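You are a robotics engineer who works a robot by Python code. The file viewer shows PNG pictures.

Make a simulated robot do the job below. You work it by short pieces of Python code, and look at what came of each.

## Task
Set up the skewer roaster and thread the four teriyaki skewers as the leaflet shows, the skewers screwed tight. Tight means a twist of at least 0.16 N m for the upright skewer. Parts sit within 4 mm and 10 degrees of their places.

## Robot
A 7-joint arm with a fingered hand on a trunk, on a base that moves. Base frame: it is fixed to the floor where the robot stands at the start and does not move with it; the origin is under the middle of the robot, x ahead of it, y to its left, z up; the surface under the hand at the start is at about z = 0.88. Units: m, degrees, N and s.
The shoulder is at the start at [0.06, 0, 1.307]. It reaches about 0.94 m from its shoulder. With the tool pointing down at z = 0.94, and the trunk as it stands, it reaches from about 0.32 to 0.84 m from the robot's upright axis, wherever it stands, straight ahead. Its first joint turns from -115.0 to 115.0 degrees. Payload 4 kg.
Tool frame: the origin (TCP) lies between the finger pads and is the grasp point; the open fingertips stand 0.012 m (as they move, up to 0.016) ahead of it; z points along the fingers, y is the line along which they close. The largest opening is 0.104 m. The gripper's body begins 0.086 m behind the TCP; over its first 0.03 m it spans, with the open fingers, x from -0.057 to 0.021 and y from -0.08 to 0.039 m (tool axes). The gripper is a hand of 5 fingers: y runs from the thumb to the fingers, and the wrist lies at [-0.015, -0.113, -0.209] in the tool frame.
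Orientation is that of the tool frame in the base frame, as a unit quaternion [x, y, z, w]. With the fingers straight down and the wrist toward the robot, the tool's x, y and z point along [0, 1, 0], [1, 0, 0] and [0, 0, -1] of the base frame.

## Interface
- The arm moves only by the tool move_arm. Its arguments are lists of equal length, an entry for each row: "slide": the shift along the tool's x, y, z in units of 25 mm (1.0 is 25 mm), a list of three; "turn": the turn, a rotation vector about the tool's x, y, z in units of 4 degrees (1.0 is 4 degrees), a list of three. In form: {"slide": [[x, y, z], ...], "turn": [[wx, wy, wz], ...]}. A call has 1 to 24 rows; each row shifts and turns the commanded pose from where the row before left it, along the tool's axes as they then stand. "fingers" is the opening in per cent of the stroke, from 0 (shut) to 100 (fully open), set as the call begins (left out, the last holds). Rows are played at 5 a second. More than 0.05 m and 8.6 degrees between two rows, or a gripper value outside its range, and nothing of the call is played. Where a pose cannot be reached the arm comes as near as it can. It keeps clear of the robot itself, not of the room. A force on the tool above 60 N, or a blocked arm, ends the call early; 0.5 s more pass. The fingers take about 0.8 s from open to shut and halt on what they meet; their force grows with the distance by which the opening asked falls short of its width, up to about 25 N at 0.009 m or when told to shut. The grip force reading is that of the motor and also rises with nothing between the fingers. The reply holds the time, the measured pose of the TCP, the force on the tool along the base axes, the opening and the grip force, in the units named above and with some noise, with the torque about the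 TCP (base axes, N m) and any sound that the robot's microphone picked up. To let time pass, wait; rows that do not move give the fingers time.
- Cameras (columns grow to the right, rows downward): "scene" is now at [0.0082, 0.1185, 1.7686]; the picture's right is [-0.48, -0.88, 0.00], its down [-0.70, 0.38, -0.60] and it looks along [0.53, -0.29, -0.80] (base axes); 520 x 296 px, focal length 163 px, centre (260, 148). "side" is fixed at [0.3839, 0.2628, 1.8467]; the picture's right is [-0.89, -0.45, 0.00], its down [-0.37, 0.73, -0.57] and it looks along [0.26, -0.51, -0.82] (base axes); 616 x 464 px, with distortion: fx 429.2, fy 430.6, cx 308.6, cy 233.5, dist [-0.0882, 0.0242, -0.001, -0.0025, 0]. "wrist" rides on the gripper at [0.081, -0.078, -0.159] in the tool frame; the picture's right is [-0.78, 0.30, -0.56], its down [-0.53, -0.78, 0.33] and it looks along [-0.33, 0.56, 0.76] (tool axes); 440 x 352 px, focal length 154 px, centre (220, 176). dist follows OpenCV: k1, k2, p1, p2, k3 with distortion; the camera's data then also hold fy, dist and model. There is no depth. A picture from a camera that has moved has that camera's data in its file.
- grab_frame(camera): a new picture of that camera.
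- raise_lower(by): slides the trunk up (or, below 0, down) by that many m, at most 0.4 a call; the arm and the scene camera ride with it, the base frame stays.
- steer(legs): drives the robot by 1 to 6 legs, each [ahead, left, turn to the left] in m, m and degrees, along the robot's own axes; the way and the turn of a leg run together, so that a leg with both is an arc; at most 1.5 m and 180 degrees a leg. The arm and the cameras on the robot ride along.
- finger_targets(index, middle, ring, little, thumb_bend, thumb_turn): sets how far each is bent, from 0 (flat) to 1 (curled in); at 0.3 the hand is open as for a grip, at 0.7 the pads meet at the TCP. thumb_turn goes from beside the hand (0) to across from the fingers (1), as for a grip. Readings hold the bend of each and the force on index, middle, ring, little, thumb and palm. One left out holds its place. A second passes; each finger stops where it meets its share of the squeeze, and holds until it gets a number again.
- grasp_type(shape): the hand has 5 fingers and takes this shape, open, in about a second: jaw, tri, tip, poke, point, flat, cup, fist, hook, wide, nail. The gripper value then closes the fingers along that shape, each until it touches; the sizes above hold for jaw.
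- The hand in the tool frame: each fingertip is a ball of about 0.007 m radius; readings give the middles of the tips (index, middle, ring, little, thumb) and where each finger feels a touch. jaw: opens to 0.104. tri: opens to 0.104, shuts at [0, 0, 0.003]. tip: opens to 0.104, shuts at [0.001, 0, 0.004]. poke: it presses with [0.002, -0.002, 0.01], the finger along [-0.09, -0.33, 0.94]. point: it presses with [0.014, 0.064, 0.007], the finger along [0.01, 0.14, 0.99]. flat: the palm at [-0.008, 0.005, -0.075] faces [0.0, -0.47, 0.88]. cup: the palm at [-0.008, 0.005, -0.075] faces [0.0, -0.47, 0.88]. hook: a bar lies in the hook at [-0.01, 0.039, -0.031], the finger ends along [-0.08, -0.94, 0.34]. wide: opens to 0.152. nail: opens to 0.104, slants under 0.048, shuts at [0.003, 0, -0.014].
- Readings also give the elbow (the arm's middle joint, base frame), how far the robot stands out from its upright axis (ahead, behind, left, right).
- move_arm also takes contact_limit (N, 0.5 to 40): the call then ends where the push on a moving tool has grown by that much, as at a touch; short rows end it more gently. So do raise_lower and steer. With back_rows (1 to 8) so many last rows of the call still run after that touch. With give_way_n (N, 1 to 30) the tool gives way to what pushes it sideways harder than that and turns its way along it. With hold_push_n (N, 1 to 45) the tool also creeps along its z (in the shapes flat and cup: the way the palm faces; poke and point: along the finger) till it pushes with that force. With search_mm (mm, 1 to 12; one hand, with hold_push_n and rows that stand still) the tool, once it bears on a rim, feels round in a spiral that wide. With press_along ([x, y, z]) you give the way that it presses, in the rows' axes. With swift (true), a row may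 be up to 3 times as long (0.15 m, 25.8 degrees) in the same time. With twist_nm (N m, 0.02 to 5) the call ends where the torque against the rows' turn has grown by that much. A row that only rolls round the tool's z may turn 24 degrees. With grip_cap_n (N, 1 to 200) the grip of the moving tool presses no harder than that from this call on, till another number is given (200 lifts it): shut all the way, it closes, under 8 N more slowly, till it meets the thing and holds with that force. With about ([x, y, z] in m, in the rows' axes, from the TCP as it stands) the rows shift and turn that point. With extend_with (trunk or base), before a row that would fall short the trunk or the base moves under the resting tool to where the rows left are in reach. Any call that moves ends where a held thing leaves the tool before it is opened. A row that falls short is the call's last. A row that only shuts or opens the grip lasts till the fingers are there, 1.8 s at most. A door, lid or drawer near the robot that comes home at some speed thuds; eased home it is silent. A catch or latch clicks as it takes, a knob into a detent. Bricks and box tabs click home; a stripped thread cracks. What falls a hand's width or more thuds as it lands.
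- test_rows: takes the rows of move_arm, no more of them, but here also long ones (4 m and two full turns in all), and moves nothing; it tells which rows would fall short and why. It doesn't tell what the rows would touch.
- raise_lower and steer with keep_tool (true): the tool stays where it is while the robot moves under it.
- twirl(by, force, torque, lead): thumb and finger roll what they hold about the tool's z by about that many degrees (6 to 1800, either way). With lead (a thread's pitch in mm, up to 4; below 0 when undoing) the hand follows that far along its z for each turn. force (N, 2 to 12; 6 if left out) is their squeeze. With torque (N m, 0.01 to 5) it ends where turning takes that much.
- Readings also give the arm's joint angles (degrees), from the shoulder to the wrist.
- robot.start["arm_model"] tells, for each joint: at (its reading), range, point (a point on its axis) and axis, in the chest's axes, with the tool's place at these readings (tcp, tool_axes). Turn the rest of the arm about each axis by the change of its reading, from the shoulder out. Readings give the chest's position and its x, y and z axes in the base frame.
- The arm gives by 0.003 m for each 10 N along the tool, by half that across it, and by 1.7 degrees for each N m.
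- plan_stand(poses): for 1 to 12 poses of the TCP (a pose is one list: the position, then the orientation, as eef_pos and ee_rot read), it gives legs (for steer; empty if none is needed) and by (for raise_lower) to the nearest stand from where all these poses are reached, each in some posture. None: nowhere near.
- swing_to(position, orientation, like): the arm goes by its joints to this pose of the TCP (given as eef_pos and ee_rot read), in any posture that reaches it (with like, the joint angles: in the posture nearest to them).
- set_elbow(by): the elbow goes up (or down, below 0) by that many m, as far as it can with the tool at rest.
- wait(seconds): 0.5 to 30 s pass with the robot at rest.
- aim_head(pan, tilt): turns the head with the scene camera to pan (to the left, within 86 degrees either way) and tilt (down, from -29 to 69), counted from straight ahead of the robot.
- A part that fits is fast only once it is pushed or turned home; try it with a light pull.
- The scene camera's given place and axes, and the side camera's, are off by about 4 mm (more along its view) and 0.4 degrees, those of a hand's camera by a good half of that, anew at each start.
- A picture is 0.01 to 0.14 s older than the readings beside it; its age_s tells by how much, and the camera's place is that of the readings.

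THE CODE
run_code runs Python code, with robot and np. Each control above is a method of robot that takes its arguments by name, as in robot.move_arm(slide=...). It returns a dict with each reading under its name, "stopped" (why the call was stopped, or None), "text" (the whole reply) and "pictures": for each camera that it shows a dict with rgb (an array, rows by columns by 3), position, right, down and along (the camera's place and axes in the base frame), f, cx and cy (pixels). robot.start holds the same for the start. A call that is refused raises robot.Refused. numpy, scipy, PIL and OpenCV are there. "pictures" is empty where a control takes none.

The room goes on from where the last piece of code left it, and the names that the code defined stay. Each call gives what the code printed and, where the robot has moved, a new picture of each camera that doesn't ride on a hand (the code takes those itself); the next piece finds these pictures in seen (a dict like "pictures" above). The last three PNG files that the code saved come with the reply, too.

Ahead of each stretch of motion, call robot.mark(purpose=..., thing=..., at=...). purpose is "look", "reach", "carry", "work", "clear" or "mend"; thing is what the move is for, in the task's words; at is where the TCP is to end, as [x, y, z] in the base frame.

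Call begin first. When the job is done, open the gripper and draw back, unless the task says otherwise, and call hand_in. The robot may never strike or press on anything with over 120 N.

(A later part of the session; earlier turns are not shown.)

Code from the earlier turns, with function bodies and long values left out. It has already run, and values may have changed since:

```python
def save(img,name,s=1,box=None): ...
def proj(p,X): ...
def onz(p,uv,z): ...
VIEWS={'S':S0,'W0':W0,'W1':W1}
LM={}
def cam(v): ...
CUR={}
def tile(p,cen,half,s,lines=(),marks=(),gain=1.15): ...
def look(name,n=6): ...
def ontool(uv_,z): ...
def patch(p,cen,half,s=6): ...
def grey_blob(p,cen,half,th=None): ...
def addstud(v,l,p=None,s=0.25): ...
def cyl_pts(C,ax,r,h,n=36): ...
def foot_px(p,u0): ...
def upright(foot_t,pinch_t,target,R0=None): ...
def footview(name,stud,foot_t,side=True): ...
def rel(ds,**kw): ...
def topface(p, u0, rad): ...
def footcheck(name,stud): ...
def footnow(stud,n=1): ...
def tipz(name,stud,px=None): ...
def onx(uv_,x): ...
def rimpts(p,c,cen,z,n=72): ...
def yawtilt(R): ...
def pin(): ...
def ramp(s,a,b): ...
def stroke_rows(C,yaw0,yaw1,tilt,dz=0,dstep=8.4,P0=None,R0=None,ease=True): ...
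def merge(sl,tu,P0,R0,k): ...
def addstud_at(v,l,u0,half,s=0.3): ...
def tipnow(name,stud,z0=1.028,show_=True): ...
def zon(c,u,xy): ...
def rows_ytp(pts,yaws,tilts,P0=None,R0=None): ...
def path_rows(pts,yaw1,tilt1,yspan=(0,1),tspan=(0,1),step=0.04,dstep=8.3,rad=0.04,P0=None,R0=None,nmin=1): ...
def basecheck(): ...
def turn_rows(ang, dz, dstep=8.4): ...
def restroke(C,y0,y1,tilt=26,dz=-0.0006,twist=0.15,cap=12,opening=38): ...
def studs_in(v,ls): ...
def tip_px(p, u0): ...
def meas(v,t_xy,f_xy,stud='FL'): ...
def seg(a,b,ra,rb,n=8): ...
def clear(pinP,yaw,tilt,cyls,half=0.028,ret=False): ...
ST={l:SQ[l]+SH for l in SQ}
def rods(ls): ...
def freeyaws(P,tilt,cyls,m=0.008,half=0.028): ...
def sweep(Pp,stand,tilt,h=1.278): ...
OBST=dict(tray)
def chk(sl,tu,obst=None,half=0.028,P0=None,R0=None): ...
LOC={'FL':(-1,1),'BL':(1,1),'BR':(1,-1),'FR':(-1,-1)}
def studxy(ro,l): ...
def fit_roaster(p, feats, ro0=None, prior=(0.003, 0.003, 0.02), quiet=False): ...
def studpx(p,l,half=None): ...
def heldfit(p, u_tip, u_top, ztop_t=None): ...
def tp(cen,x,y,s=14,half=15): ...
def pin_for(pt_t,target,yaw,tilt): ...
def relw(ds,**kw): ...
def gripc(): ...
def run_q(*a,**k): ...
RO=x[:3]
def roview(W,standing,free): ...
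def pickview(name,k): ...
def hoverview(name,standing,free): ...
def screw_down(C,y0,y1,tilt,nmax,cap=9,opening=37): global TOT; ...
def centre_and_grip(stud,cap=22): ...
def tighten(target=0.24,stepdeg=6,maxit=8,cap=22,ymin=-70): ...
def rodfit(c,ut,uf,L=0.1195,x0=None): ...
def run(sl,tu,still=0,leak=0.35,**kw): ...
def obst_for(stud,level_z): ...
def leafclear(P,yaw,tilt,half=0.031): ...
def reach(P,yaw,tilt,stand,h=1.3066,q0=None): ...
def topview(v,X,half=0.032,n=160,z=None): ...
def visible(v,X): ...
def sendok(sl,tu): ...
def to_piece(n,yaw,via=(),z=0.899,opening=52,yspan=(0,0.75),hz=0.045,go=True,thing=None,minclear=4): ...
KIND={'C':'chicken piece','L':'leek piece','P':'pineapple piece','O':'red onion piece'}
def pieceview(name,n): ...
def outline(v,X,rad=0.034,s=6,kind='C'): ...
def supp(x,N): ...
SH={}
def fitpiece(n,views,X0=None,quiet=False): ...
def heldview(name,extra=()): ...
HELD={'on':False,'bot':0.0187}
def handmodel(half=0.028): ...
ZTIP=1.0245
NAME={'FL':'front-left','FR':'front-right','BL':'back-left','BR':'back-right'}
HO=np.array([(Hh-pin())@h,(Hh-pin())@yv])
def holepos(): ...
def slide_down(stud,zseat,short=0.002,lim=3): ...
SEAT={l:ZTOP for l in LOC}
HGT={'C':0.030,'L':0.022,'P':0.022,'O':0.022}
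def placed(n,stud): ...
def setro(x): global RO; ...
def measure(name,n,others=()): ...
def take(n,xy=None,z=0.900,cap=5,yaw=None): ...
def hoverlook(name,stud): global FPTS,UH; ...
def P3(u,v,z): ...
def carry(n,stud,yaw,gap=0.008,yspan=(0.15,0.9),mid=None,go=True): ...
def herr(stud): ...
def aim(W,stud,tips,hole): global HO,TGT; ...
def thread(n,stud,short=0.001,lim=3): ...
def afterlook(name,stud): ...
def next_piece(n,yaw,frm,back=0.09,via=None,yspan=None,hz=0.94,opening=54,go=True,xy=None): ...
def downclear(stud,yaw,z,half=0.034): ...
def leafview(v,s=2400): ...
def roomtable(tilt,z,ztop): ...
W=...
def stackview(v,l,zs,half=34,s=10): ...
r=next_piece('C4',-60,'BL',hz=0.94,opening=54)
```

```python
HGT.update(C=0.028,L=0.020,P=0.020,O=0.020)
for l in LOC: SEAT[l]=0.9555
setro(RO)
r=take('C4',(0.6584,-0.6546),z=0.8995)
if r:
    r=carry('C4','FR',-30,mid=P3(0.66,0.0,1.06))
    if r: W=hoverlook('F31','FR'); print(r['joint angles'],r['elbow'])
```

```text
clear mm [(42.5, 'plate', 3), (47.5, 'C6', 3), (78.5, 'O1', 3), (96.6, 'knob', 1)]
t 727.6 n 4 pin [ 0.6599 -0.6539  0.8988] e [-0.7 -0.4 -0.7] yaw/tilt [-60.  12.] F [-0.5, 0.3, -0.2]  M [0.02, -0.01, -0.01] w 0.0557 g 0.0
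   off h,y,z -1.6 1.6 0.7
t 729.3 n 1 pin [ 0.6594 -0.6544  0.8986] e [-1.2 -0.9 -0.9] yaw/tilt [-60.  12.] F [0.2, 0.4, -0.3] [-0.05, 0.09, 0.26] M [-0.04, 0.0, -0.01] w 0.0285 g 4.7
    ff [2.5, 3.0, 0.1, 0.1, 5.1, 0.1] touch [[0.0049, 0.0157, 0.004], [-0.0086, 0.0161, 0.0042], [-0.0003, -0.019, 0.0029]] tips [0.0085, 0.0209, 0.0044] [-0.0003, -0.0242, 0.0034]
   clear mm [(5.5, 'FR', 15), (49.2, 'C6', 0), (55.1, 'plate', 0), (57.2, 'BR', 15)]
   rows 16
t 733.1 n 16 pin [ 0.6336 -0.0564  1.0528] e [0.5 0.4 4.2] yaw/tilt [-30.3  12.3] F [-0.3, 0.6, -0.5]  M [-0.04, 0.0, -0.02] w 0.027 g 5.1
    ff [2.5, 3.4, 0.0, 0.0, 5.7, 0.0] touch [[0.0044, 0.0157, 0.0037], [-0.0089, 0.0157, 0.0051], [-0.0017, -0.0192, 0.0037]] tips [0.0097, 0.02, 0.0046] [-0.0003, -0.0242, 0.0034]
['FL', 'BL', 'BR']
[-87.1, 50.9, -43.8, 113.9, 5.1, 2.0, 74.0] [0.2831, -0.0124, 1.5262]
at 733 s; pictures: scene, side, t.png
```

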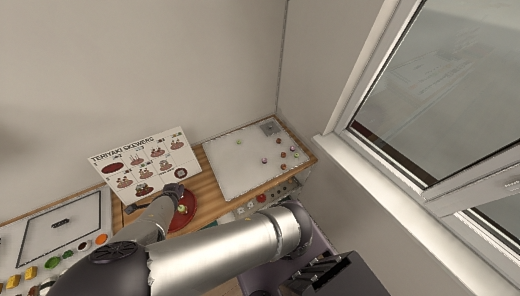

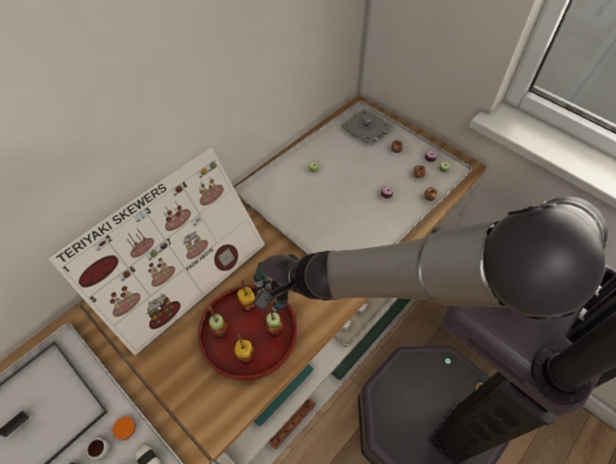

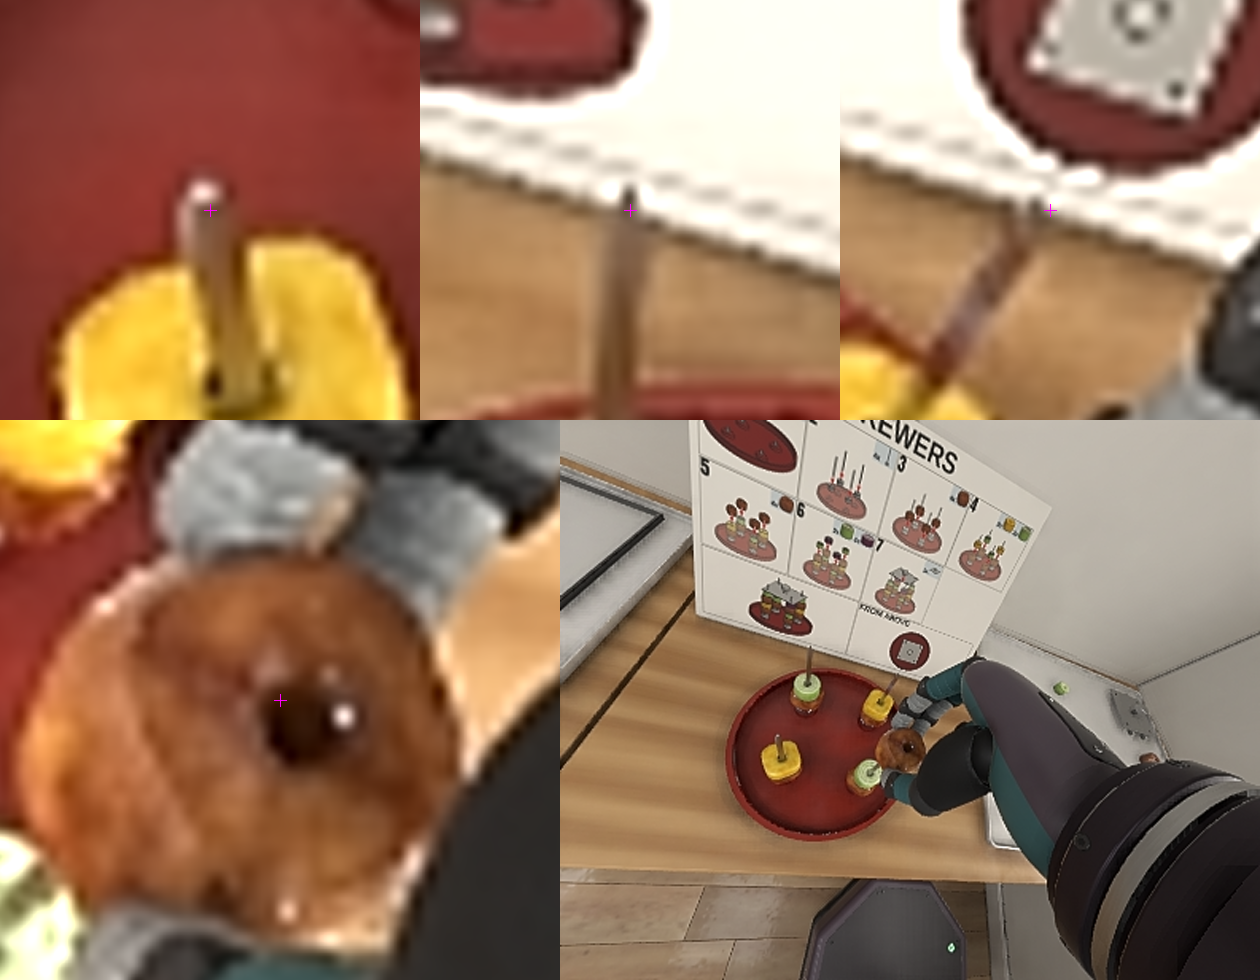

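```python
aim(W,'FR',{'FL':(203,192),'BL':(208,196),'BR':(198,202)},(298,299))
r=thread('C4','FR'); afterlook('F32','FR')
if r:
    LM['C6'][:2]=(0.5828,-0.7613)
    r=next_piece('C6',-70,'FR',back=0.06,hz=0.94,opening=54)
    if r: x=measure('F33','C6',['F18','F21']); print(r['joint angles'],r['elbow'])
```

```text
roaster [ 0.689  -0.0248 -0.2875 -0.0002] deg -16.48 res [-0.1 -0.  -0.5  0.3  1.  -0.4  0.4  0.1 -0.2 -0.3]
target-map mm [1.6 0.7] hole h,y [-2.  -2.7] err [2.8 1.6]
t 733.9 n 1 pin [ 0.6347 -0.0537  1.0432] e [-1.2  1.4  2.8] yaw/tilt [-30.3  12.4] F [0.1, 0.3, -0.2]  M [-0.01, -0.02, -0.02] w 0.027 g 5.0
    ff [2.4, 3.4, 0.0, 0.1, 5.7, 0.1] touch [[0.0055, 0.0166, 0.0038], [-0.0091, 0.0159, 0.0053], [-0.001, -0.0182, 0.0032]] tips [0.0097, 0.02, 0.0046] [-0.0003, -0.0242, 0.0034]
   err mm [ 1.7 -1.1]
t 734.5 n 1 pin [ 0.637  -0.0556  1.0429] e [-0.6  0.6  2.5] yaw/tilt [-30.3  12.4] F [-0.5, -0.2, -0.6]  M [0.03, -0.03, 0.01] w 0.027 g 5.2
    ff [2.4, 3.4, 0.1, 0.1, 5.7, 0.1] touch [[0.0053, 0.0164, 0.0041], [-0.0097, 0.0155, 0.0043], [-0.0008, -0.0187, 0.003]] tips [0.0097, 0.02, 0.0046] [-0.0003, -0.0242, 0.0034]
   err mm [-0.6  0.8]
t 736.2 n 6 pin [ 0.6375 -0.055   1.0272] e [ 0.5  0.4 57.1] yaw/tilt [-30.2  12.1] F [-1.9, -0.6, -0.6]  M [0.01, 0.02, -0.02] w 0.0276 g 5.3
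    ff [1.7, 3.8, 0.0, 0.0, 6.1, 0.0] touch [[0.0047, 0.0158, 0.0027], [-0.0092, 0.0153, 0.004], [-0.0019, -0.0192, 0.0028]] tips [0.0085, 0.0191, 0.0045] [-0.0008, -0.0253, 0.0031]
    STOP stopped in row 3: the force on the tool changed by as much as was asked; the commanded pose now lies on the ro
   err mm [-1.1  0.2] above seat 55.6
NOT DOWN
at 736 s; pictures: scene, side, u.png
```

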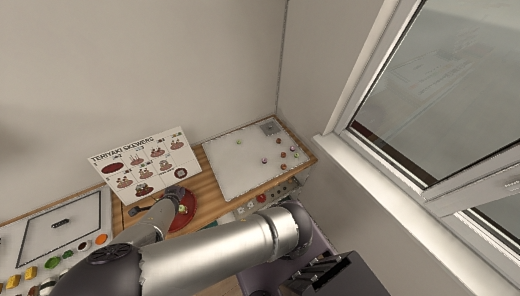

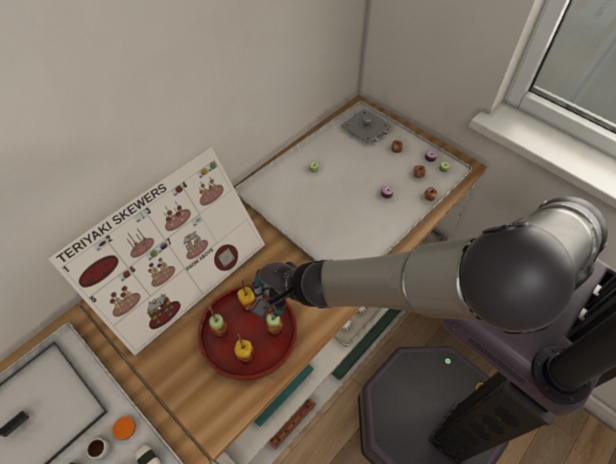

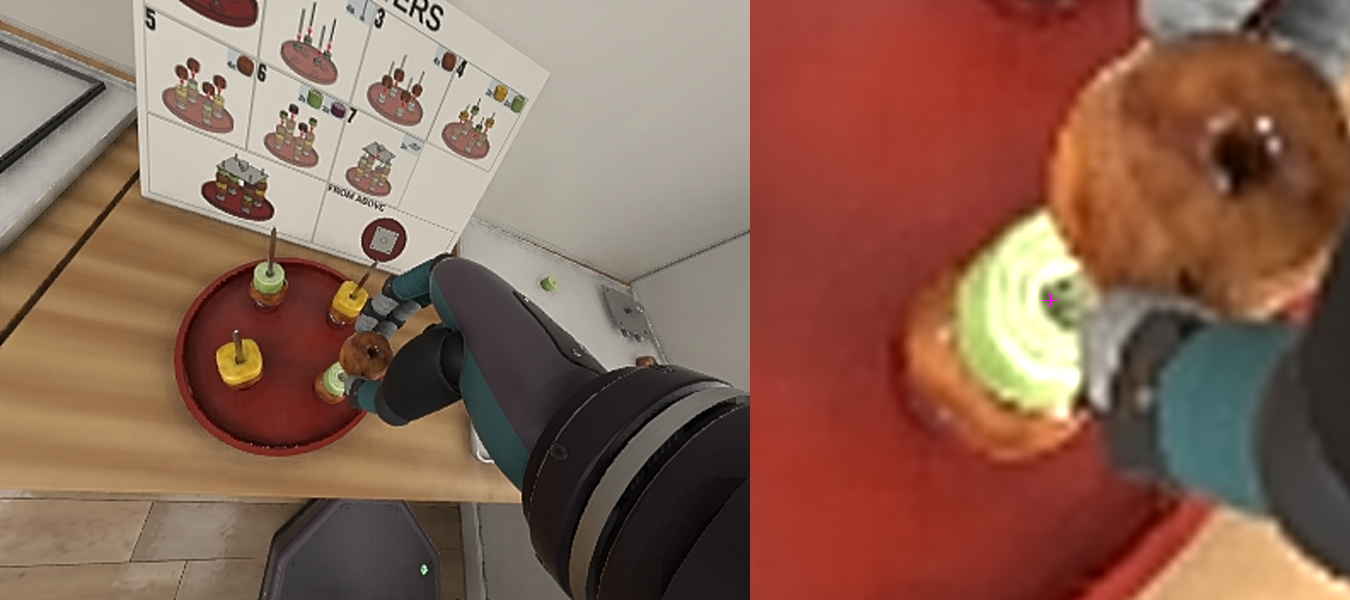

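```python
def resume(n,stud,shift,short=0.001,lim=3):
    zs=SEAT[stud]; dz=pin()[2]-HELD['bot']-zs-short; k=max(1,int(np.ceil((dz-0.003)/0.015)))
    r=relw([np.r_[shift,-0.003]]+[[0,0,-(dz-0.003)/k]]*k,leak=0,contact_limit=lim)
    ab=pin()[2]-HELD['bot']-zs; print('   err mm',(herr(stud)*1000).round(1)[:2],'above seat',round(ab*1000,1))
    if ab>0.02 or r.get('touch') is None: print('NOT DOWN'); return None
    robot.mark(purpose='clear',thing=KIND[n[0]]+' on the '+NAME[stud]+' skewer',at=CUR['P'].tolist())
    r=run([[0,0,0]],[[0,0,0]],fingers=50,leak=0); placed(n,stud); return r
r=resume('C4','FR',[-0.0025,-0.0006]); afterlook('F32','FR')
if r:
    LM['C6'][:2]=(0.5828,-0.7613)
    r=next_piece('C6',-70,'FR',back=0.06,hz=0.94,opening=54)
    if r: x=measure('F33','C6',['F18','F21']); print(r['joint angles'],r['elbow'])
```

```text
t 739.4 n 5 pin [ 0.6349 -0.0554  0.9721] e [-0.1  0.2 -0.5] yaw/tilt [-30.1  12.3] F [-0.5, 0.8, -0.2]  M [0.01, 0.02, -0.01] w 0.0277 g 5.4
    ff [1.8, 3.7, 0.0, 0.0, 5.9, 0.1] touch [[0.0057, 0.015, 0.0033], [-0.0078, 0.0149, 0.0048], [-0.0008, -0.0188, 0.0036]] tips [0.0095, 0.0189, 0.0034] [0.0002, -0.0247, 0.0029]
   err mm [1.5 0.6] above seat 0.5
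t 741.1 n 1 pin [ 0.6349 -0.0557  0.9722] e [-0.1 -0.1 -0.4] yaw/tilt [-30.1  12.3] F [1.2, -0.8, -0.5] [-0.03, 0.17, -0.13] M [0.02, 0.0, 0.0] w 0.0525 g 0.0
   clear mm [(19.5, 'FR', 0), (21.5, 'C6', 17), (28.5, 'BR', 0), (31.1, 'BRf', 0)]
   rows 18
t 746.1 n 18 pin [ 0.5846 -0.7642  0.9386] e [ 1.1 -1.2 -1.4] yaw/tilt [-69.9  12. ] F [-0.3, 0.3, -0.4]  M [0.04, 0.03, 0.02] w 0.0562 g 0.0
C6 xy [ 0.5836 -0.7604] top 0.9103 w [32.3 32.9] yaw -65 p,q [3.  4.1] {'F33': 0.7, 'F18': 0.5, 'F21': 1.3}
   shift mm [0.8 0.9]
[22.5, 69.9, -20.6, 79.9, -56.1, -13.2, 92.2] [0.4381, -0.4756, 1.4277]
at 746 s; pictures: scene, side, u.png, t.png
```

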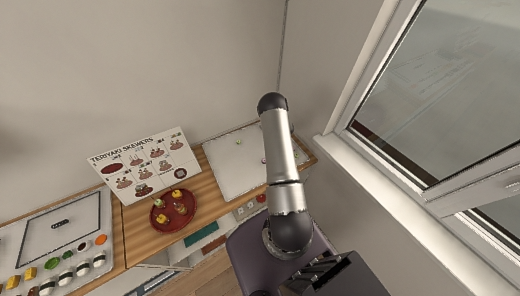

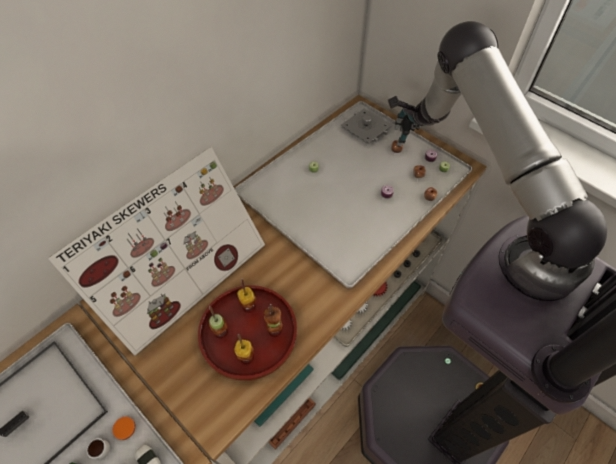

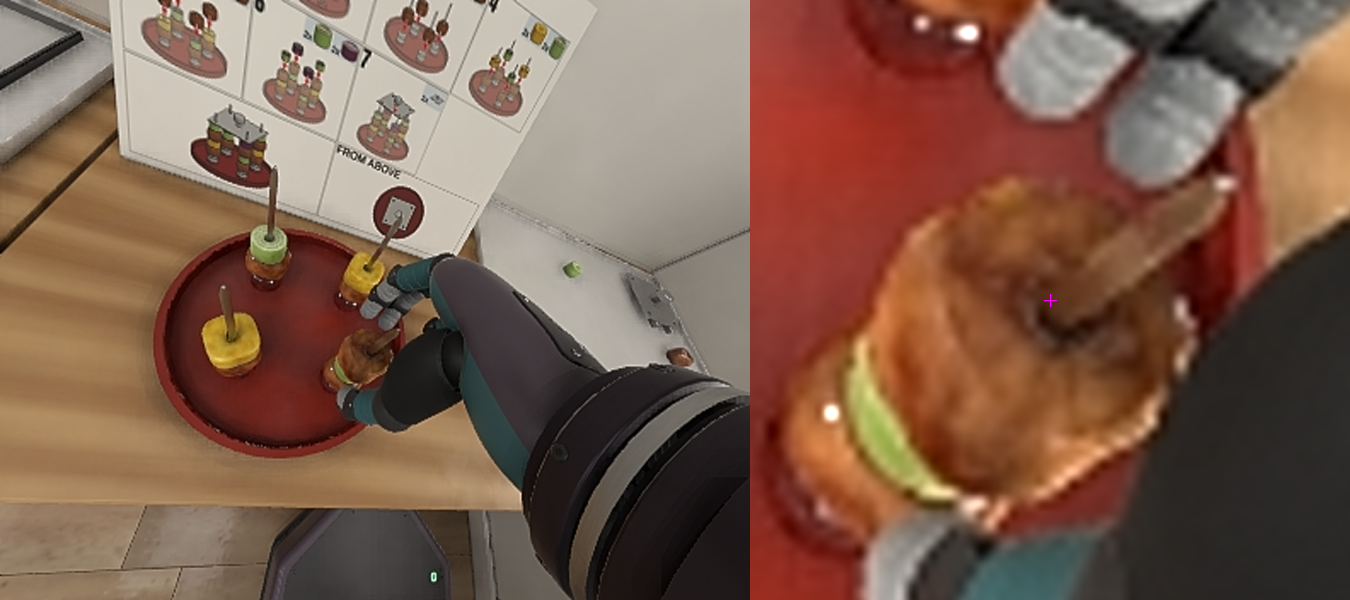

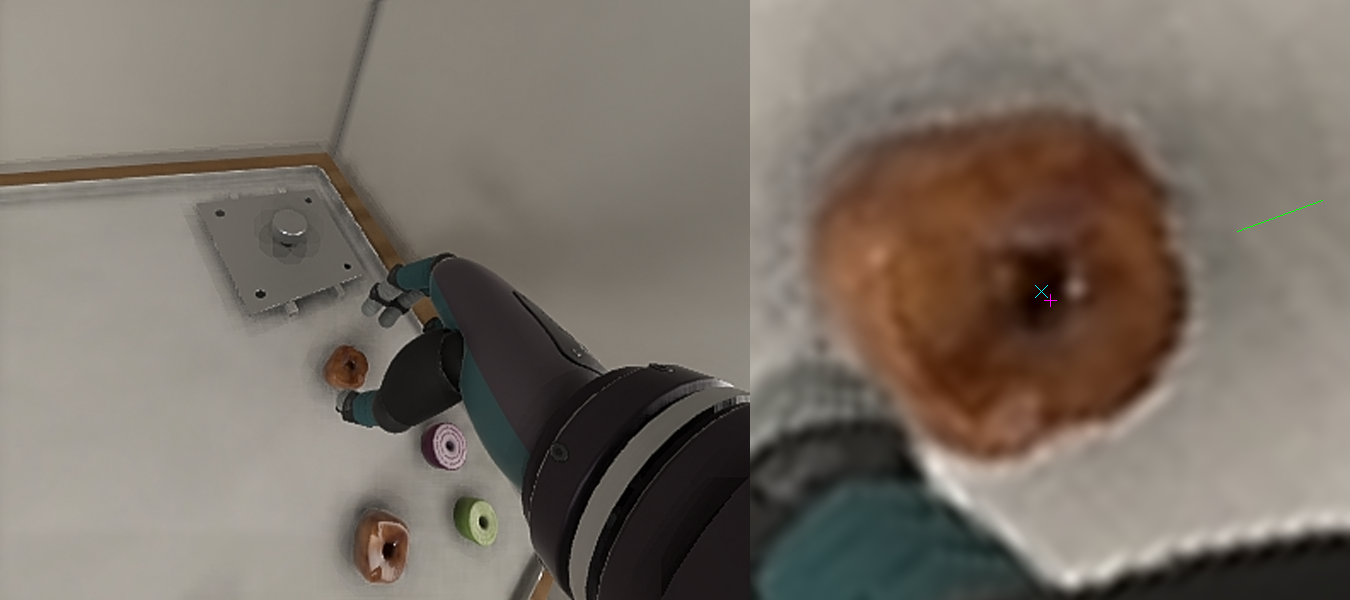

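```python
def aim(W,stud,tips,hole):
    global TGT,HO
    feats=[(l,ZTIP,tp(FPTS[l],*t),0.4) for l,t in tips.items()]
    x=fit_roaster(W,feats,prior=(0.004,0.004,0.01)); loc=studxy(x,stud); d=loc-ST[stud][:2]
    TGT=ST[stud][:2]+d*(0.35 if np.linalg.norm(d)<0.0025 else 0.8)
    Hh=onz(cam(W),[UH+(np.array(hole)-280)/14],pin()[2]+HELD['top']-HELD['bot'])[0]; h=np.cross(CUR['R'][:,1],[0,0,-1.])
    HO=np.array([(Hh-pin())@h,(Hh-pin())@CUR['R'][:,1]]); print('seen-map mm',(d*1000).round(1),'hole h,y',(HO*1000).round(1),'err',(herr(stud)*1000).round(1)[:2])
r=take('C6',(0.5838,-0.7605),z=0.8995)
if r:
    look('F34')
    r=carry('C6','BR',-25,mid=P3(0.72,0.0,1.065))
    if r: W=hoverlook('F35','BR'); print(r['joint angles'],r['elbow'])
```

```text
clear mm [(24.5, 'plate', 3), (44.2, 'O2', 3), (56.6, 'C7', 3), (64.8, 'sill', 0)]
t 747.3 n 4 pin [ 0.5827 -0.7609  0.901 ] e [-0.8  0.4  1.5] yaw/tilt [-69.9  12. ] F [-0.2, 0.7, 1.0]  M [0.01, 0.02, 0.01] w 0.0562 g 0.0
   off h,y,z 1.2 1.9 -1.5
t 749.0 n 1 pin [ 0.5828 -0.7611  0.9008] e [-0.7  0.2  1.3] yaw/tilt [-69.9  12. ] F [-0.2, 0.3, 0.3] [-0.13, 0.0, 0.09] M [-0.01, 0.03, 0.0] w 0.029 g 5.4
    ff [2.1, 3.7, 0.1, 0.0, 5.6, 0.0] touch [[0.0058, 0.0159, 0.003], [-0.0082, 0.015, 0.0042], [-0.0015, -0.0194, 0.0021]] tips [0.0085, 0.0215, 0.0041] [0.0006, -0.0257, 0.0027]
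   clear mm [(5.5, 'BR', 17), (32.4, 'plate', 0), (46.2, 'O2', 0), (59.3, 'C7', 0)]
   rows 18
t 753.6 n 18 pin [ 0.7198 -0.0802  1.052 ] e [0.2 1.7 1.2] yaw/tilt [-24.9  12.1] F [0.0, 0.7, -0.1]  M [0.0, -0.04, 0.03] w 0.0286 g 4.8
    ff [1.9, 3.4, 0.0, 0.0, 5.0, 0.0] touch [[0.006, 0.0162, 0.0029], [-0.0086, 0.0163, 0.004], [-0.0007, -0.0192, 0.0027]] tips [0.0085, 0.0215, 0.0041] [0.0007, -0.0252, 0.003]
['FL', 'BL', 'FR']
[-66.1, 51.1, -32.5, 101.5, -14.1, 1.8, 76.2] [0.3696, -0.0606, 1.524]
at 754 s; pictures: scene, side, t.png
```

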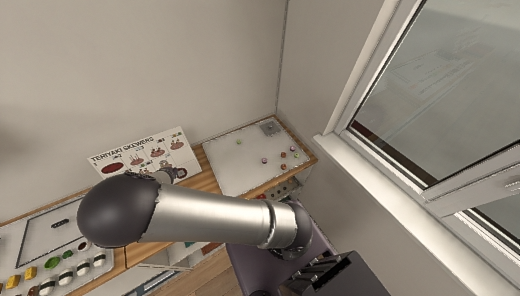

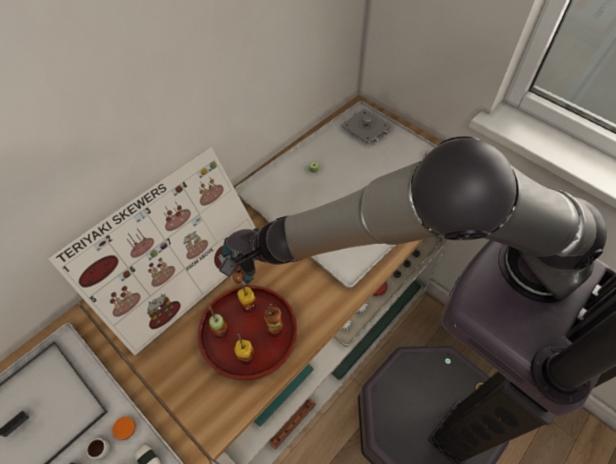

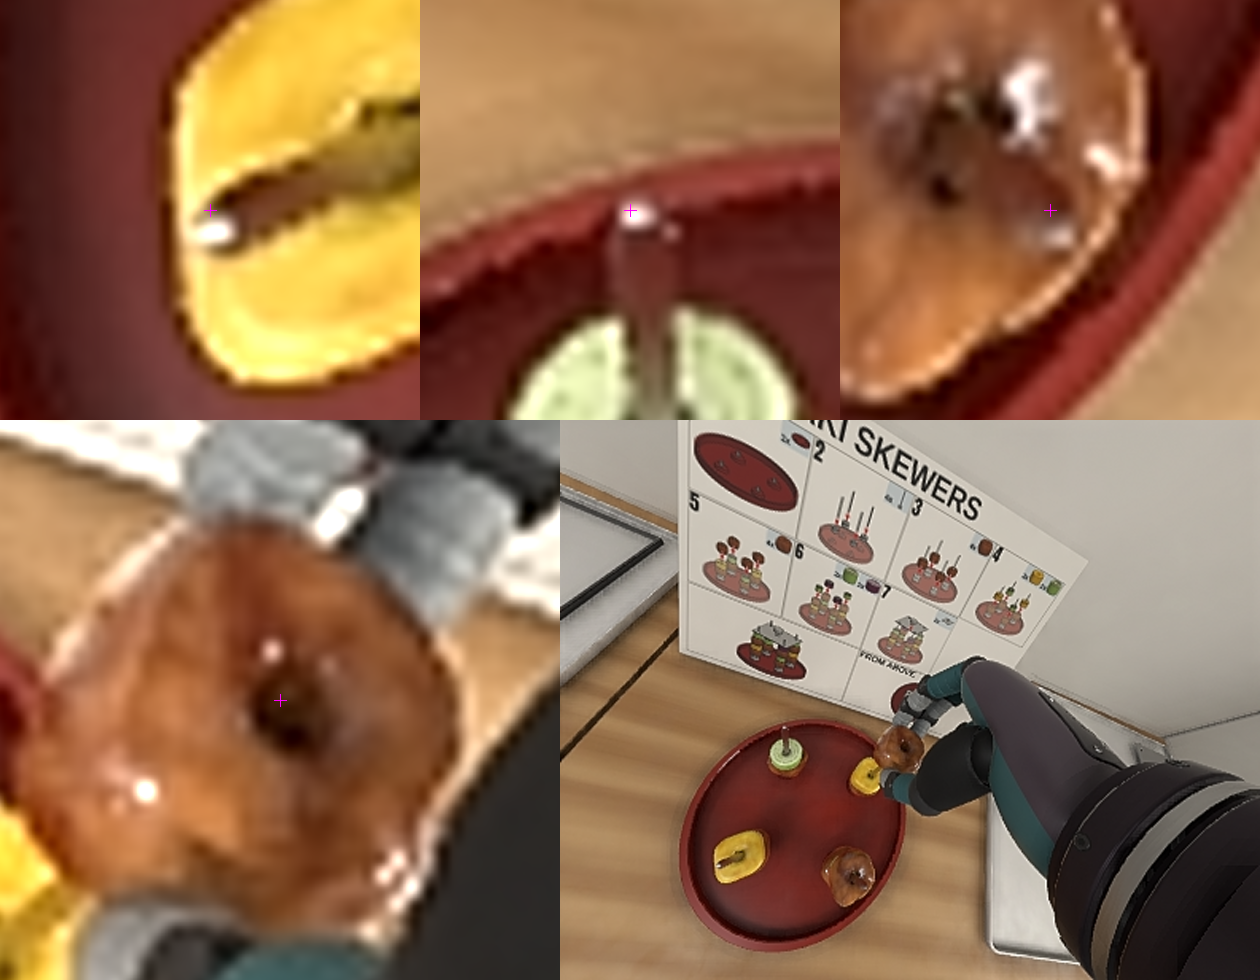

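```python
aim(W,'BR',{'FL':(213,228),'BL':(215,215),'FR':(216,233)},(291,289))
r=thread('C6','BR'); afterlook('F36','BR')
for n in ('C7','O2','L4'):
    x=fitpiece(n,['F33','F34','F30','F24'])
if r:
    LM['C7'][:2]=0.5*(LM['C7'][:2]+SH['C7'][:2]); OBST['C7']=(LM['C7'][0],LM['C7'][1],0.912,0.02)
    r=next_piece('C7',-62,'BR',back=0.07,hz=0.94,opening=54)
    if r: x=measure('F37','C7',['F33','F34']); print(r['joint angles'],r['elbow'])
```

```text
roaster [ 0.6862 -0.0258 -0.2881  0.0004] deg -16.51 res [-0.2 -0.1  0.2  0.9 -0.1 -0.5 -0.3 -0.1 -0.3  0.6]
seen-map mm [-1.3 -0.6] hole h,y [-1.2 -2.1] err [ 0.1 -0.9]
t 756.9 n 6 pin [ 0.7202 -0.0835  0.9929] e [ 0.5 -0.7 19.3] yaw/tilt [-25.  12.] F [-0.3, 2.2, -0.9]  M [0.01, 0.0, 0.03] w 0.03 g 5.3
    ff [2.0, 2.8, 0.0, 0.0, 5.7, 0.1] touch [[0.0059, 0.0159, 0.0026], [-0.0078, 0.0153, 0.004], [-0.0003, -0.0204, 0.0028]] tips [0.0096, 0.0209, 0.0036] [0.001, -0.0247, 0.0032]
    STOP stopped in row 6: the force on the tool changed by as much as was asked; the commanded pose now lies on the ro
   err mm [-0.3  2.3] above seat 19.1
NOT DOWN
C7 xy [ 0.4854 -0.6882] top 0.9086 w [35.3 35.5] yaw -63 p,q [2.7 3.4] {'F33': 0.6, 'F30': 0.5}
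O2 no view
L4 xy [ 0.4234 -0.7459] top 0.904 w [29.8 29.7] yaw -38 p,q [2.  7.5] {'F33': 0.5, 'F34': 1.4, 'F24': 0.7}
at 757 s; pictures: scene, side, u.png
```

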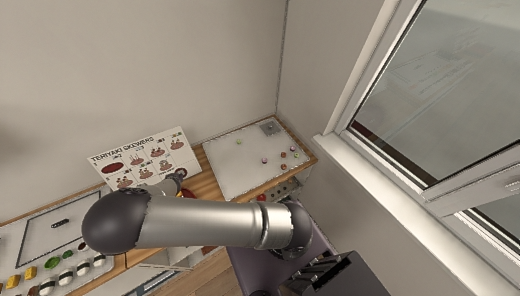

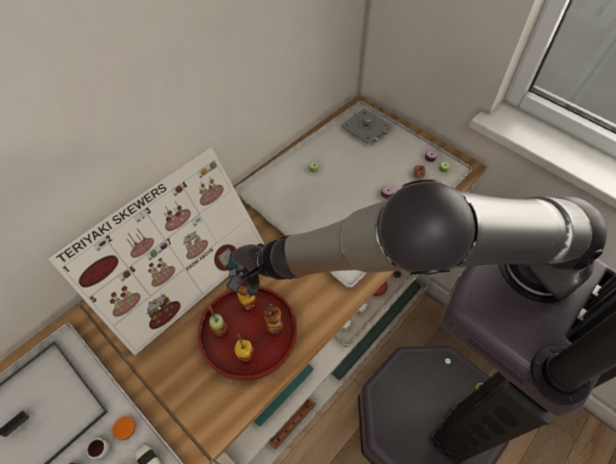

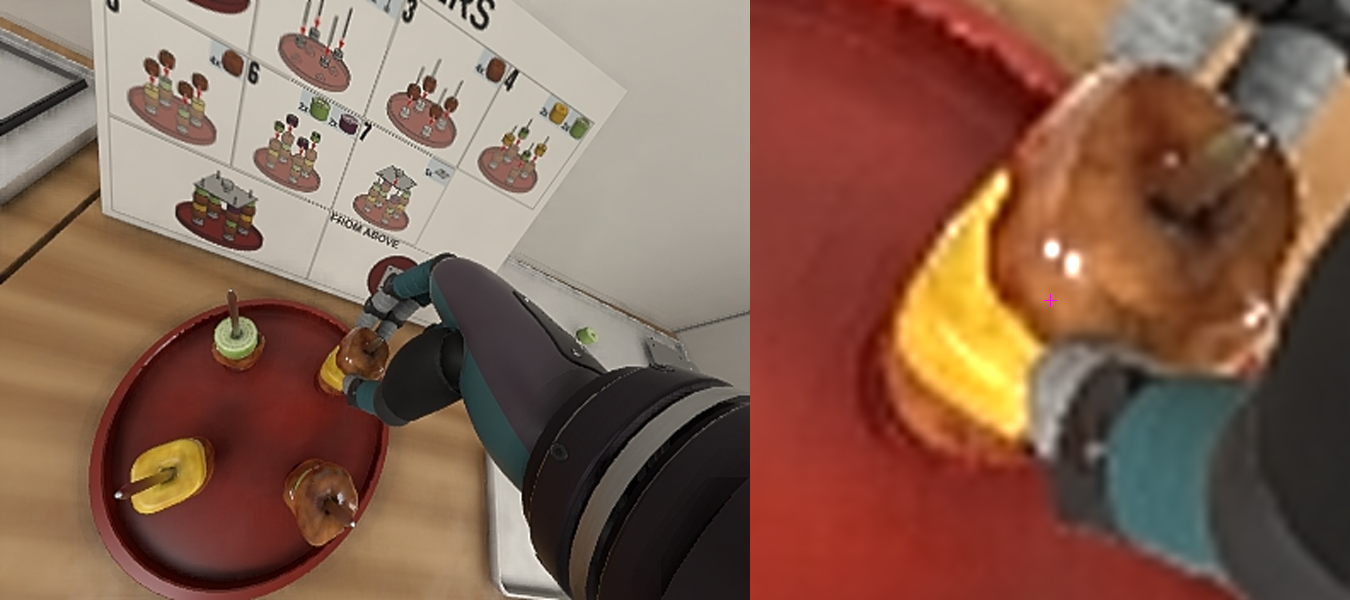

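```python
def thread(n,stud,short=0.001,lim=4):
    zs=SEAT[stud]; robot.mark(purpose='carry',thing=KIND[n[0]]+' onto the '+NAME[stud]+' skewer',at=[TGT[0],TGT[1],zs+HELD['bot']+0.003])
    gap=pin()[2]-HELD['bot']-ZTIP; e=herr(stud)
    if np.linalg.norm(e)>0.0015:
        r=relw([e+[0,0,-max(0,gap-0.004)]],leak=0,contact_limit=2.5); e=herr(stud); print('   err mm',(e*1000).round(1)[:2])
        if r['stopped']: return None
    dz=pin()[2]-HELD['bot']-zs-short; k=max(1,int(np.ceil((dz-0.002)/0.015)))
    r=relw([e*0.7+[0,0,-0.002]]+[[0,0,-(dz-0.002)/k]]*k,leak=0,contact_limit=lim)
    ab=pin()[2]-HELD['bot']-zs; print('   err mm',(herr(stud)*1000).round(1)[:2],'above seat',round(ab*1000,1))
    if ab>min(0.015,ZTIP-zs-0.03) or r.get('touch') is None: print('NOT DOWN'); return None
    robot.mark(purpose='clear',thing=KIND[n[0]]+' on the '+NAME[stud]+' skewer',at=CUR['P'].tolist())
    r=run([[0,0,0]],[[0,0,0]],fingers=50,leak=0); placed(n,stud); return r
r=resume('C6','BR',[-0.0002,0.002],lim=4); afterlook('F36','BR')
if r:
    LM['C7'][:2]=(0.4850,-0.6888); OBST['C7']=(LM['C7'][0],LM['C7'][1],0.912,0.02)
    r=next_piece('C7',-62,'BR',back=0.07,hz=0.94,opening=54)
    if r: x=measure('F37','C7',['F33','F30']); print(r['joint angles'],r['elbow'])
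```

```text
t 758.2 n 3 pin [ 0.7198 -0.0833  0.9753] e [-0.2 -1.8  0.5] yaw/tilt [-24.9  11.9] F [1.6, 1.6, -0.2]  M [0.0, -0.03, 0.01] w 0.0301 g 4.7
    ff [2.4, 3.6, 0.0, 0.0, 5.0, 0.0] touch [[0.0067, 0.0167, 0.0023], [-0.008, 0.0148, 0.0039], [-0.0002, -0.0192, 0.0031]] tips [0.0091, 0.0207, 0.004] [0.001, -0.0247, 0.0032]
   err mm [0.1 2.2] above seat 1.5
t 759.9 n 1 pin [ 0.7194 -0.0835  0.9751] e [-0.6 -2.   0.3] yaw/tilt [-24.9  11.9] F [-0.7, 0.6, 0.5] [0.44, 0.3, 0.05] M [0.0, -0.01, 0.02] w 0.0516 g 0.0
   clear mm [(20.7, 'BR', 0), (23.2, 'C7', 16), (26.3, 'FRf', 0), (27.8, 'FR', 0)]
   rows 17
t 764.5 n 17 pin [ 0.4853 -0.6911  0.9428] e [-0.5 -0.7  2.8] yaw/tilt [-61.7  12.1] F [-1.5, -0.5, 0.1]  M [-0.01, 0.01, -0.01] w 0.0562 g 0.2
C7 xy [ 0.4861 -0.6883] top 0.9103 w [34.5 34. ] yaw -62 p,q [2.8 3.4] {'F37': 0.8, 'F33': 0.6, 'F30': 0.8}
   shift mm [1.1 0.5]
[10.9, 70.8, -40.2, 103.8, -42.6, -42.7, 80.6] [0.4761, -0.4233, 1.4233]
at 765 s; pictures: scene, side, u.png, t.png
```

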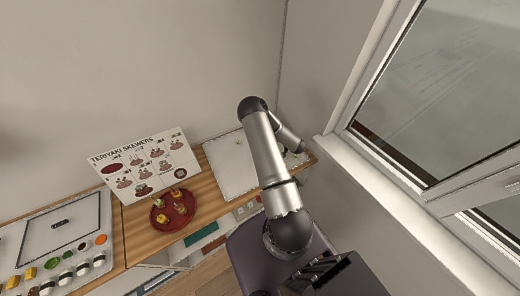

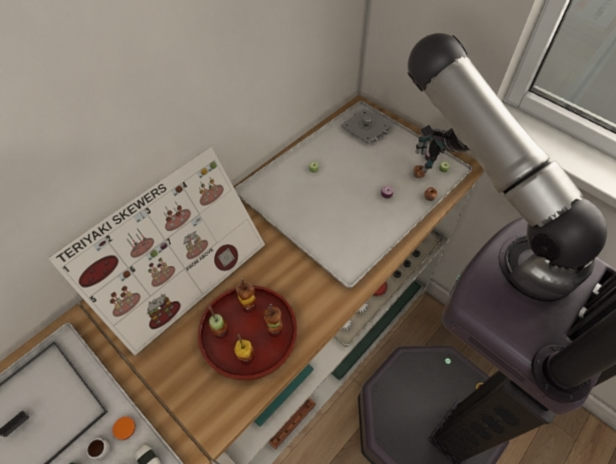

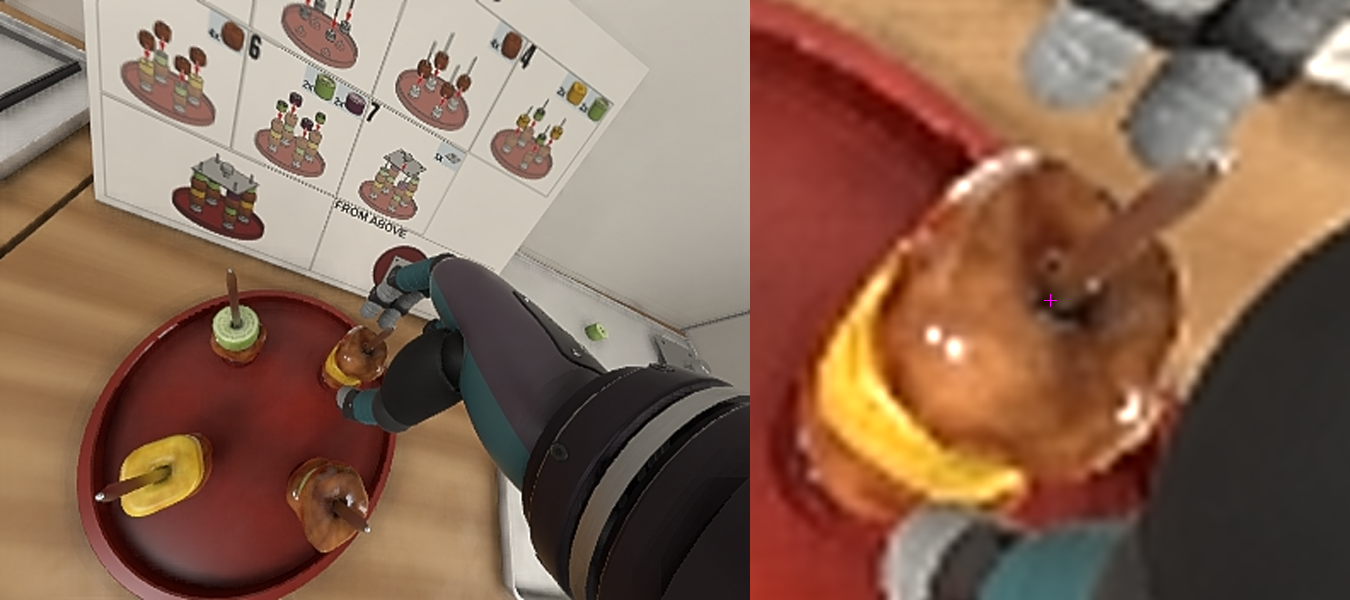

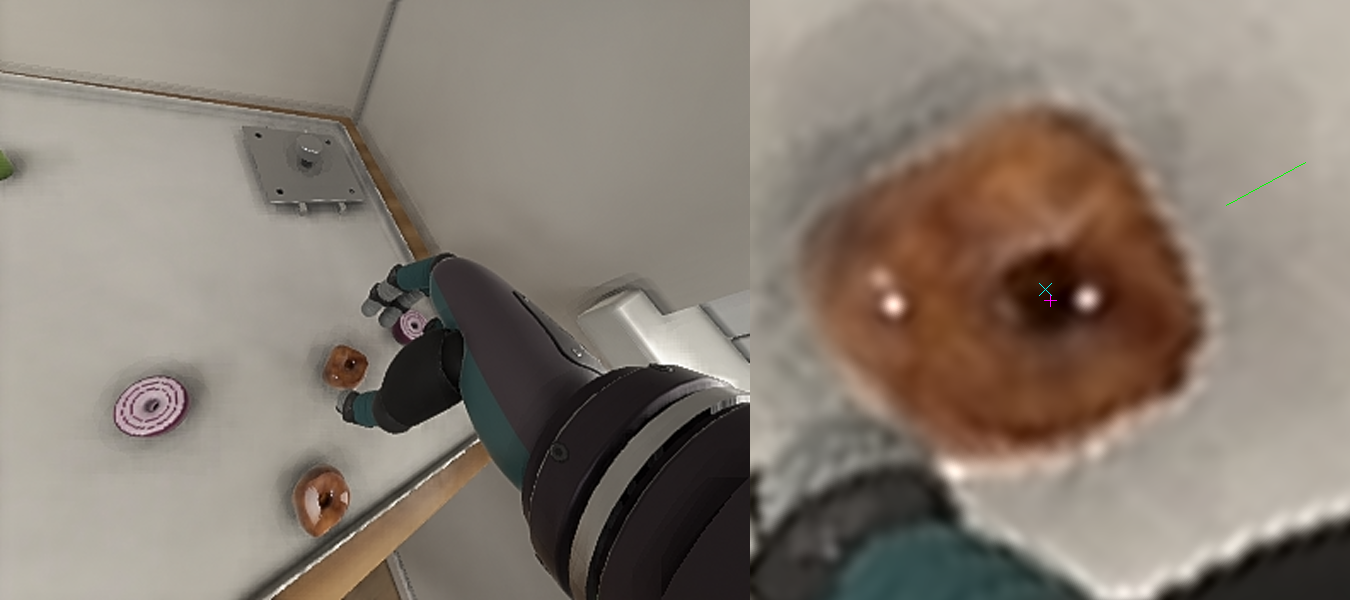

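```python
r=take('C7',(0.4859,-0.6885),z=0.8995)
if r:
    look('F38')
    r=carry('C7','BL',15,mid=P3(0.68,0.0,1.075))
    if r: W=hoverlook('F39','BL'); print(r['joint angles'],r['elbow'])
```

```text
clear mm [(19.6, 'L4', 3), (19.9, 'O2', 3), (23.2, 'C8', 3), (89.6, 'O1', 3)]
t 765.8 n 4 pin [ 0.4856 -0.6891  0.9025] e [-1.5  0.5  3. ] yaw/tilt [-61.7  12.2] F [0.7, -0.3, 0.5]  M [-0.02, 0.04, -0.01] w 0.0562 g 0.1
   off h,y,z 0.5 1.4 -3.0
t 766.4 n 1 pin [ 0.489  -0.6909  0.8982] e [ 0.8 -0.3  1.7] yaw/tilt [-61.7  12.3] F [0.5, -0.3, -0.4]  M [0.0, -0.01, -0.03] w 0.0562 g 0.0
t 768.1 n 1 pin [ 0.4888 -0.6908  0.8981] e [ 0.6 -0.2  1.6] yaw/tilt [-61.7  12.3] F [-0.4, 0.0, 0.2] [0.18, 0.04, 0.04] M [0.0, 0.0, -0.01] w 0.0262 g 3.4
    ff [1.4, 2.8, 0.0, 0.1, 4.0, 0.0] touch [[0.0058, 0.0136, 0.0037], [-0.0077, 0.016, 0.0045], [-0.0016, -0.0203, 0.0033]] tips [0.0088, 0.0178, 0.0041] [0.001, -0.0248, 0.0028]
   clear mm [(5.5, 'BL', 18), (21.1, 'L4', 0), (21.3, 'O2', 0), (22.9, 'BR', 16)]
   rows 19
t 773.4 n 19 pin [0.7419 0.0044 1.0496] e [-3.1 -1.3  1.5] yaw/tilt [15.2 11.8] F [0.0, 0.6, -0.1]  M [-0.03, 0.01, 0.0] w 0.028 g 5.6
    ff [1.9, 3.6, 0.0, 0.0, 5.4, 0.0] touch [[0.0058, 0.0139, 0.0026], [-0.0089, 0.0149, 0.004], [-0.0006, -0.0191, 0.0022]] tips [0.0088, 0.0178, 0.0041] [0.0001, -0.0248, 0.004]
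['FL', 'BR', 'FR']
[-44.2, 51.0, -6.8, 90.2, -90.6, -9.3, 106.7] [0.431, -0.1425, 1.525]
at 773 s; pictures: scene, side, t.png
```

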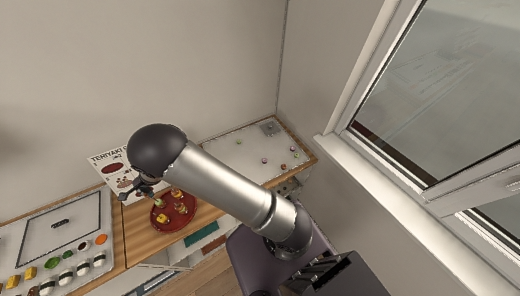

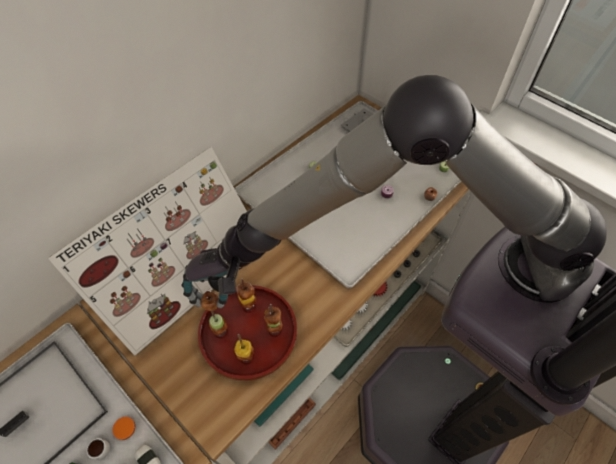

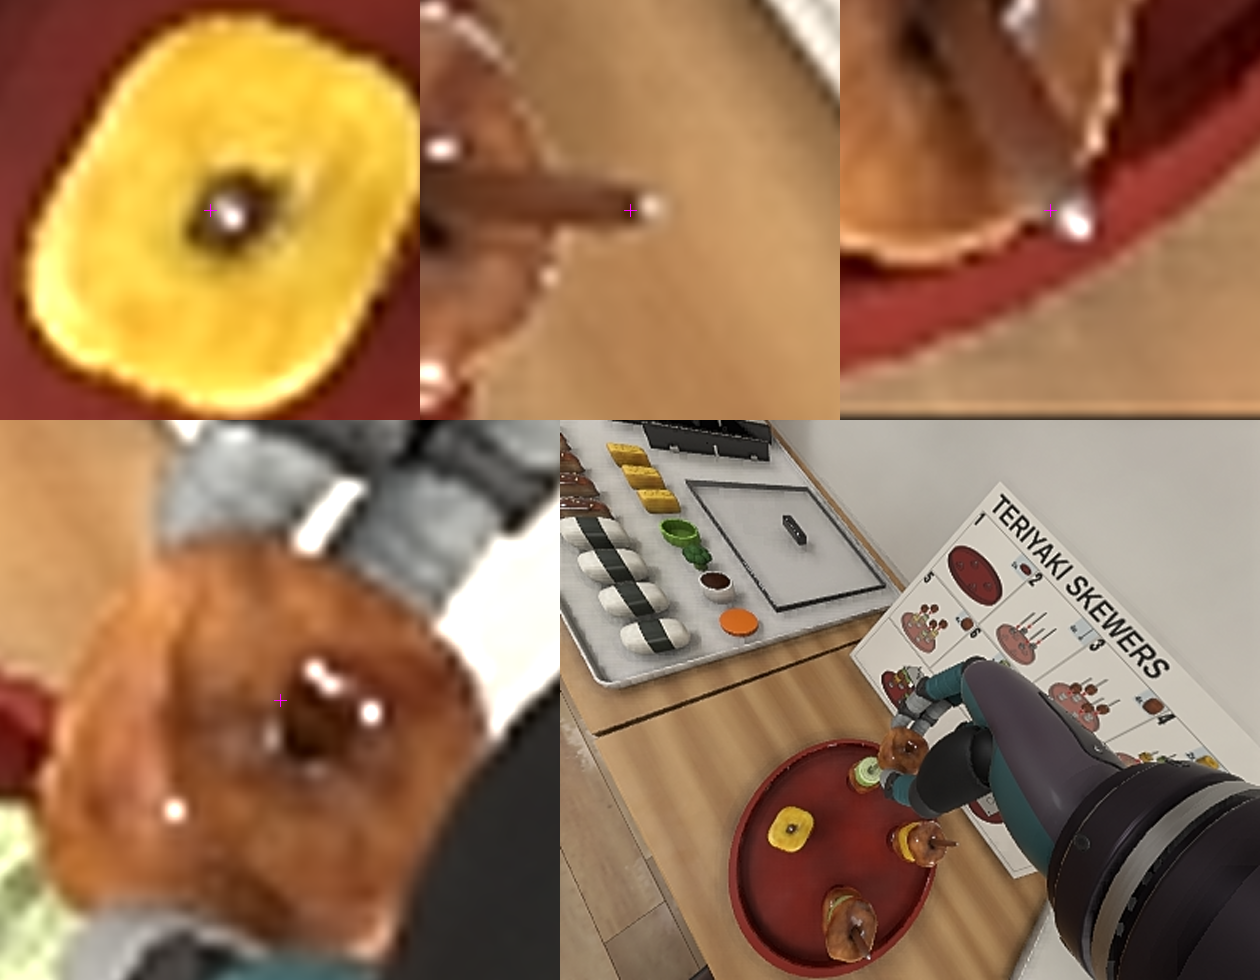

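```python
aim(W,'BL',{'FL':(231,214),'BR':(230,207),'FR':(235,218)},(316,298))
r=thread('C7','BL'); afterlook('F40','BL')
x=fitpiece('C8',['F37','F38'])
if r:
    if x is not None and np.linalg.norm(x[:2]-LM['C8'][:2])<0.005: LM['C8'][:2]=x[:2]
    r=next_piece('C8',-45,'BL',hz=0.94,opening=54)
    if r: x=measure('F41','C8',['F37','F38']); print(r['joint angles'],r['elbow'])
```

```text
roaster [ 0.6881 -0.0268 -0.2829  0.0005] deg -16.21 res [ 0.   0.3 -0.4  0.8  0.1 -0.7  0.2 -0.4  0.2  0.8]
seen-map mm [ 0.6 -1.3] hole h,y [-3.5 -1.9] err [2.5 4.2]
t 774.4 n 1 pin [0.7436 0.0089 1.043 ] e [-3.9 -1.   0.4] yaw/tilt [15.2 11.8] F [-0.1, -0.1, -0.7]  M [-0.01, -0.03, -0.01] w 0.0272 g 4.6
    ff [1.8, 3.7, 0.1, 0.0, 5.1, 0.0] touch [[0.0058, 0.0127, 0.0031], [-0.0084, 0.0152, 0.0037], [-0.001, -0.0193, 0.0025]] tips [0.0088, 0.0178, 0.0041] [0.0001, -0.0248, 0.004]
   err mm [ 0.8 -0.3]
t 778.0 n 6 pin [0.7483 0.0084 0.9722] e [ 0.2 -1.3  0.5] yaw/tilt [15.2 11.8] F [-1.6, -0.9, 0.2]  M [-0.05, 0.02, 0.01] w 0.0273 g 5.0
    ff [1.4, 3.5, 0.0, 0.1, 6.4, 0.1] touch [[0.0062, 0.0127, 0.0024], [-0.0082, 0.0143, 0.0048], [-0.0012, -0.0206, 0.0026]] tips [0.0091, 0.0178, 0.0039] [0.0007, -0.0256, 0.0036]
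   err mm [-3.9  0.2] above seat 1.1
t 779.7 n 1 pin [0.7474 0.0089 0.971 ] e [-0.7 -0.8 -0.7] yaw/tilt [15.2 11.8] F [-0.3, 0.1, -0.2] [-0.44, -0.02, 0.22] M [0.0, 0.05, 0.02] w 0.0524 g 0.0
C8 xy [ 0.428  -0.6171] top 0.9163 w [33.5 34.5] yaw -9 p,q [2.7 3.1] {'F37': 0.5, 'F38': 0.5}
   clear mm [(18.8, 'BL', 0), (21.9, 'C8', 18), (32.6, 'BR', 4), (37.7, 'BRf', 0)]
   rows 19
t 784.9 n 19 pin [ 0.4298 -0.6207  0.9393] e [ 0.5 -2.3 -0.7] yaw/tilt [-45.   11.7] F [-0.2, 0.2, -0.2]  M [-0.02, 0.0, -0.01] w 0.0562 g 0.1
C8 xy [ 0.428  -0.6171] top 0.9172 w [34.3 34.8] yaw -9 p,q [2.7 2.4] {'F41': 0.6, 'F37': 0.6, 'F38': 0.6}
   shift mm [-0.  0.]
[14.1, 71.3, -40.5, 114.9, -46.1, -60.7, 61.0] [0.4664, -0.4389, 1.4197]
at 785 s; pictures: scene, side, u.png, t.png
```

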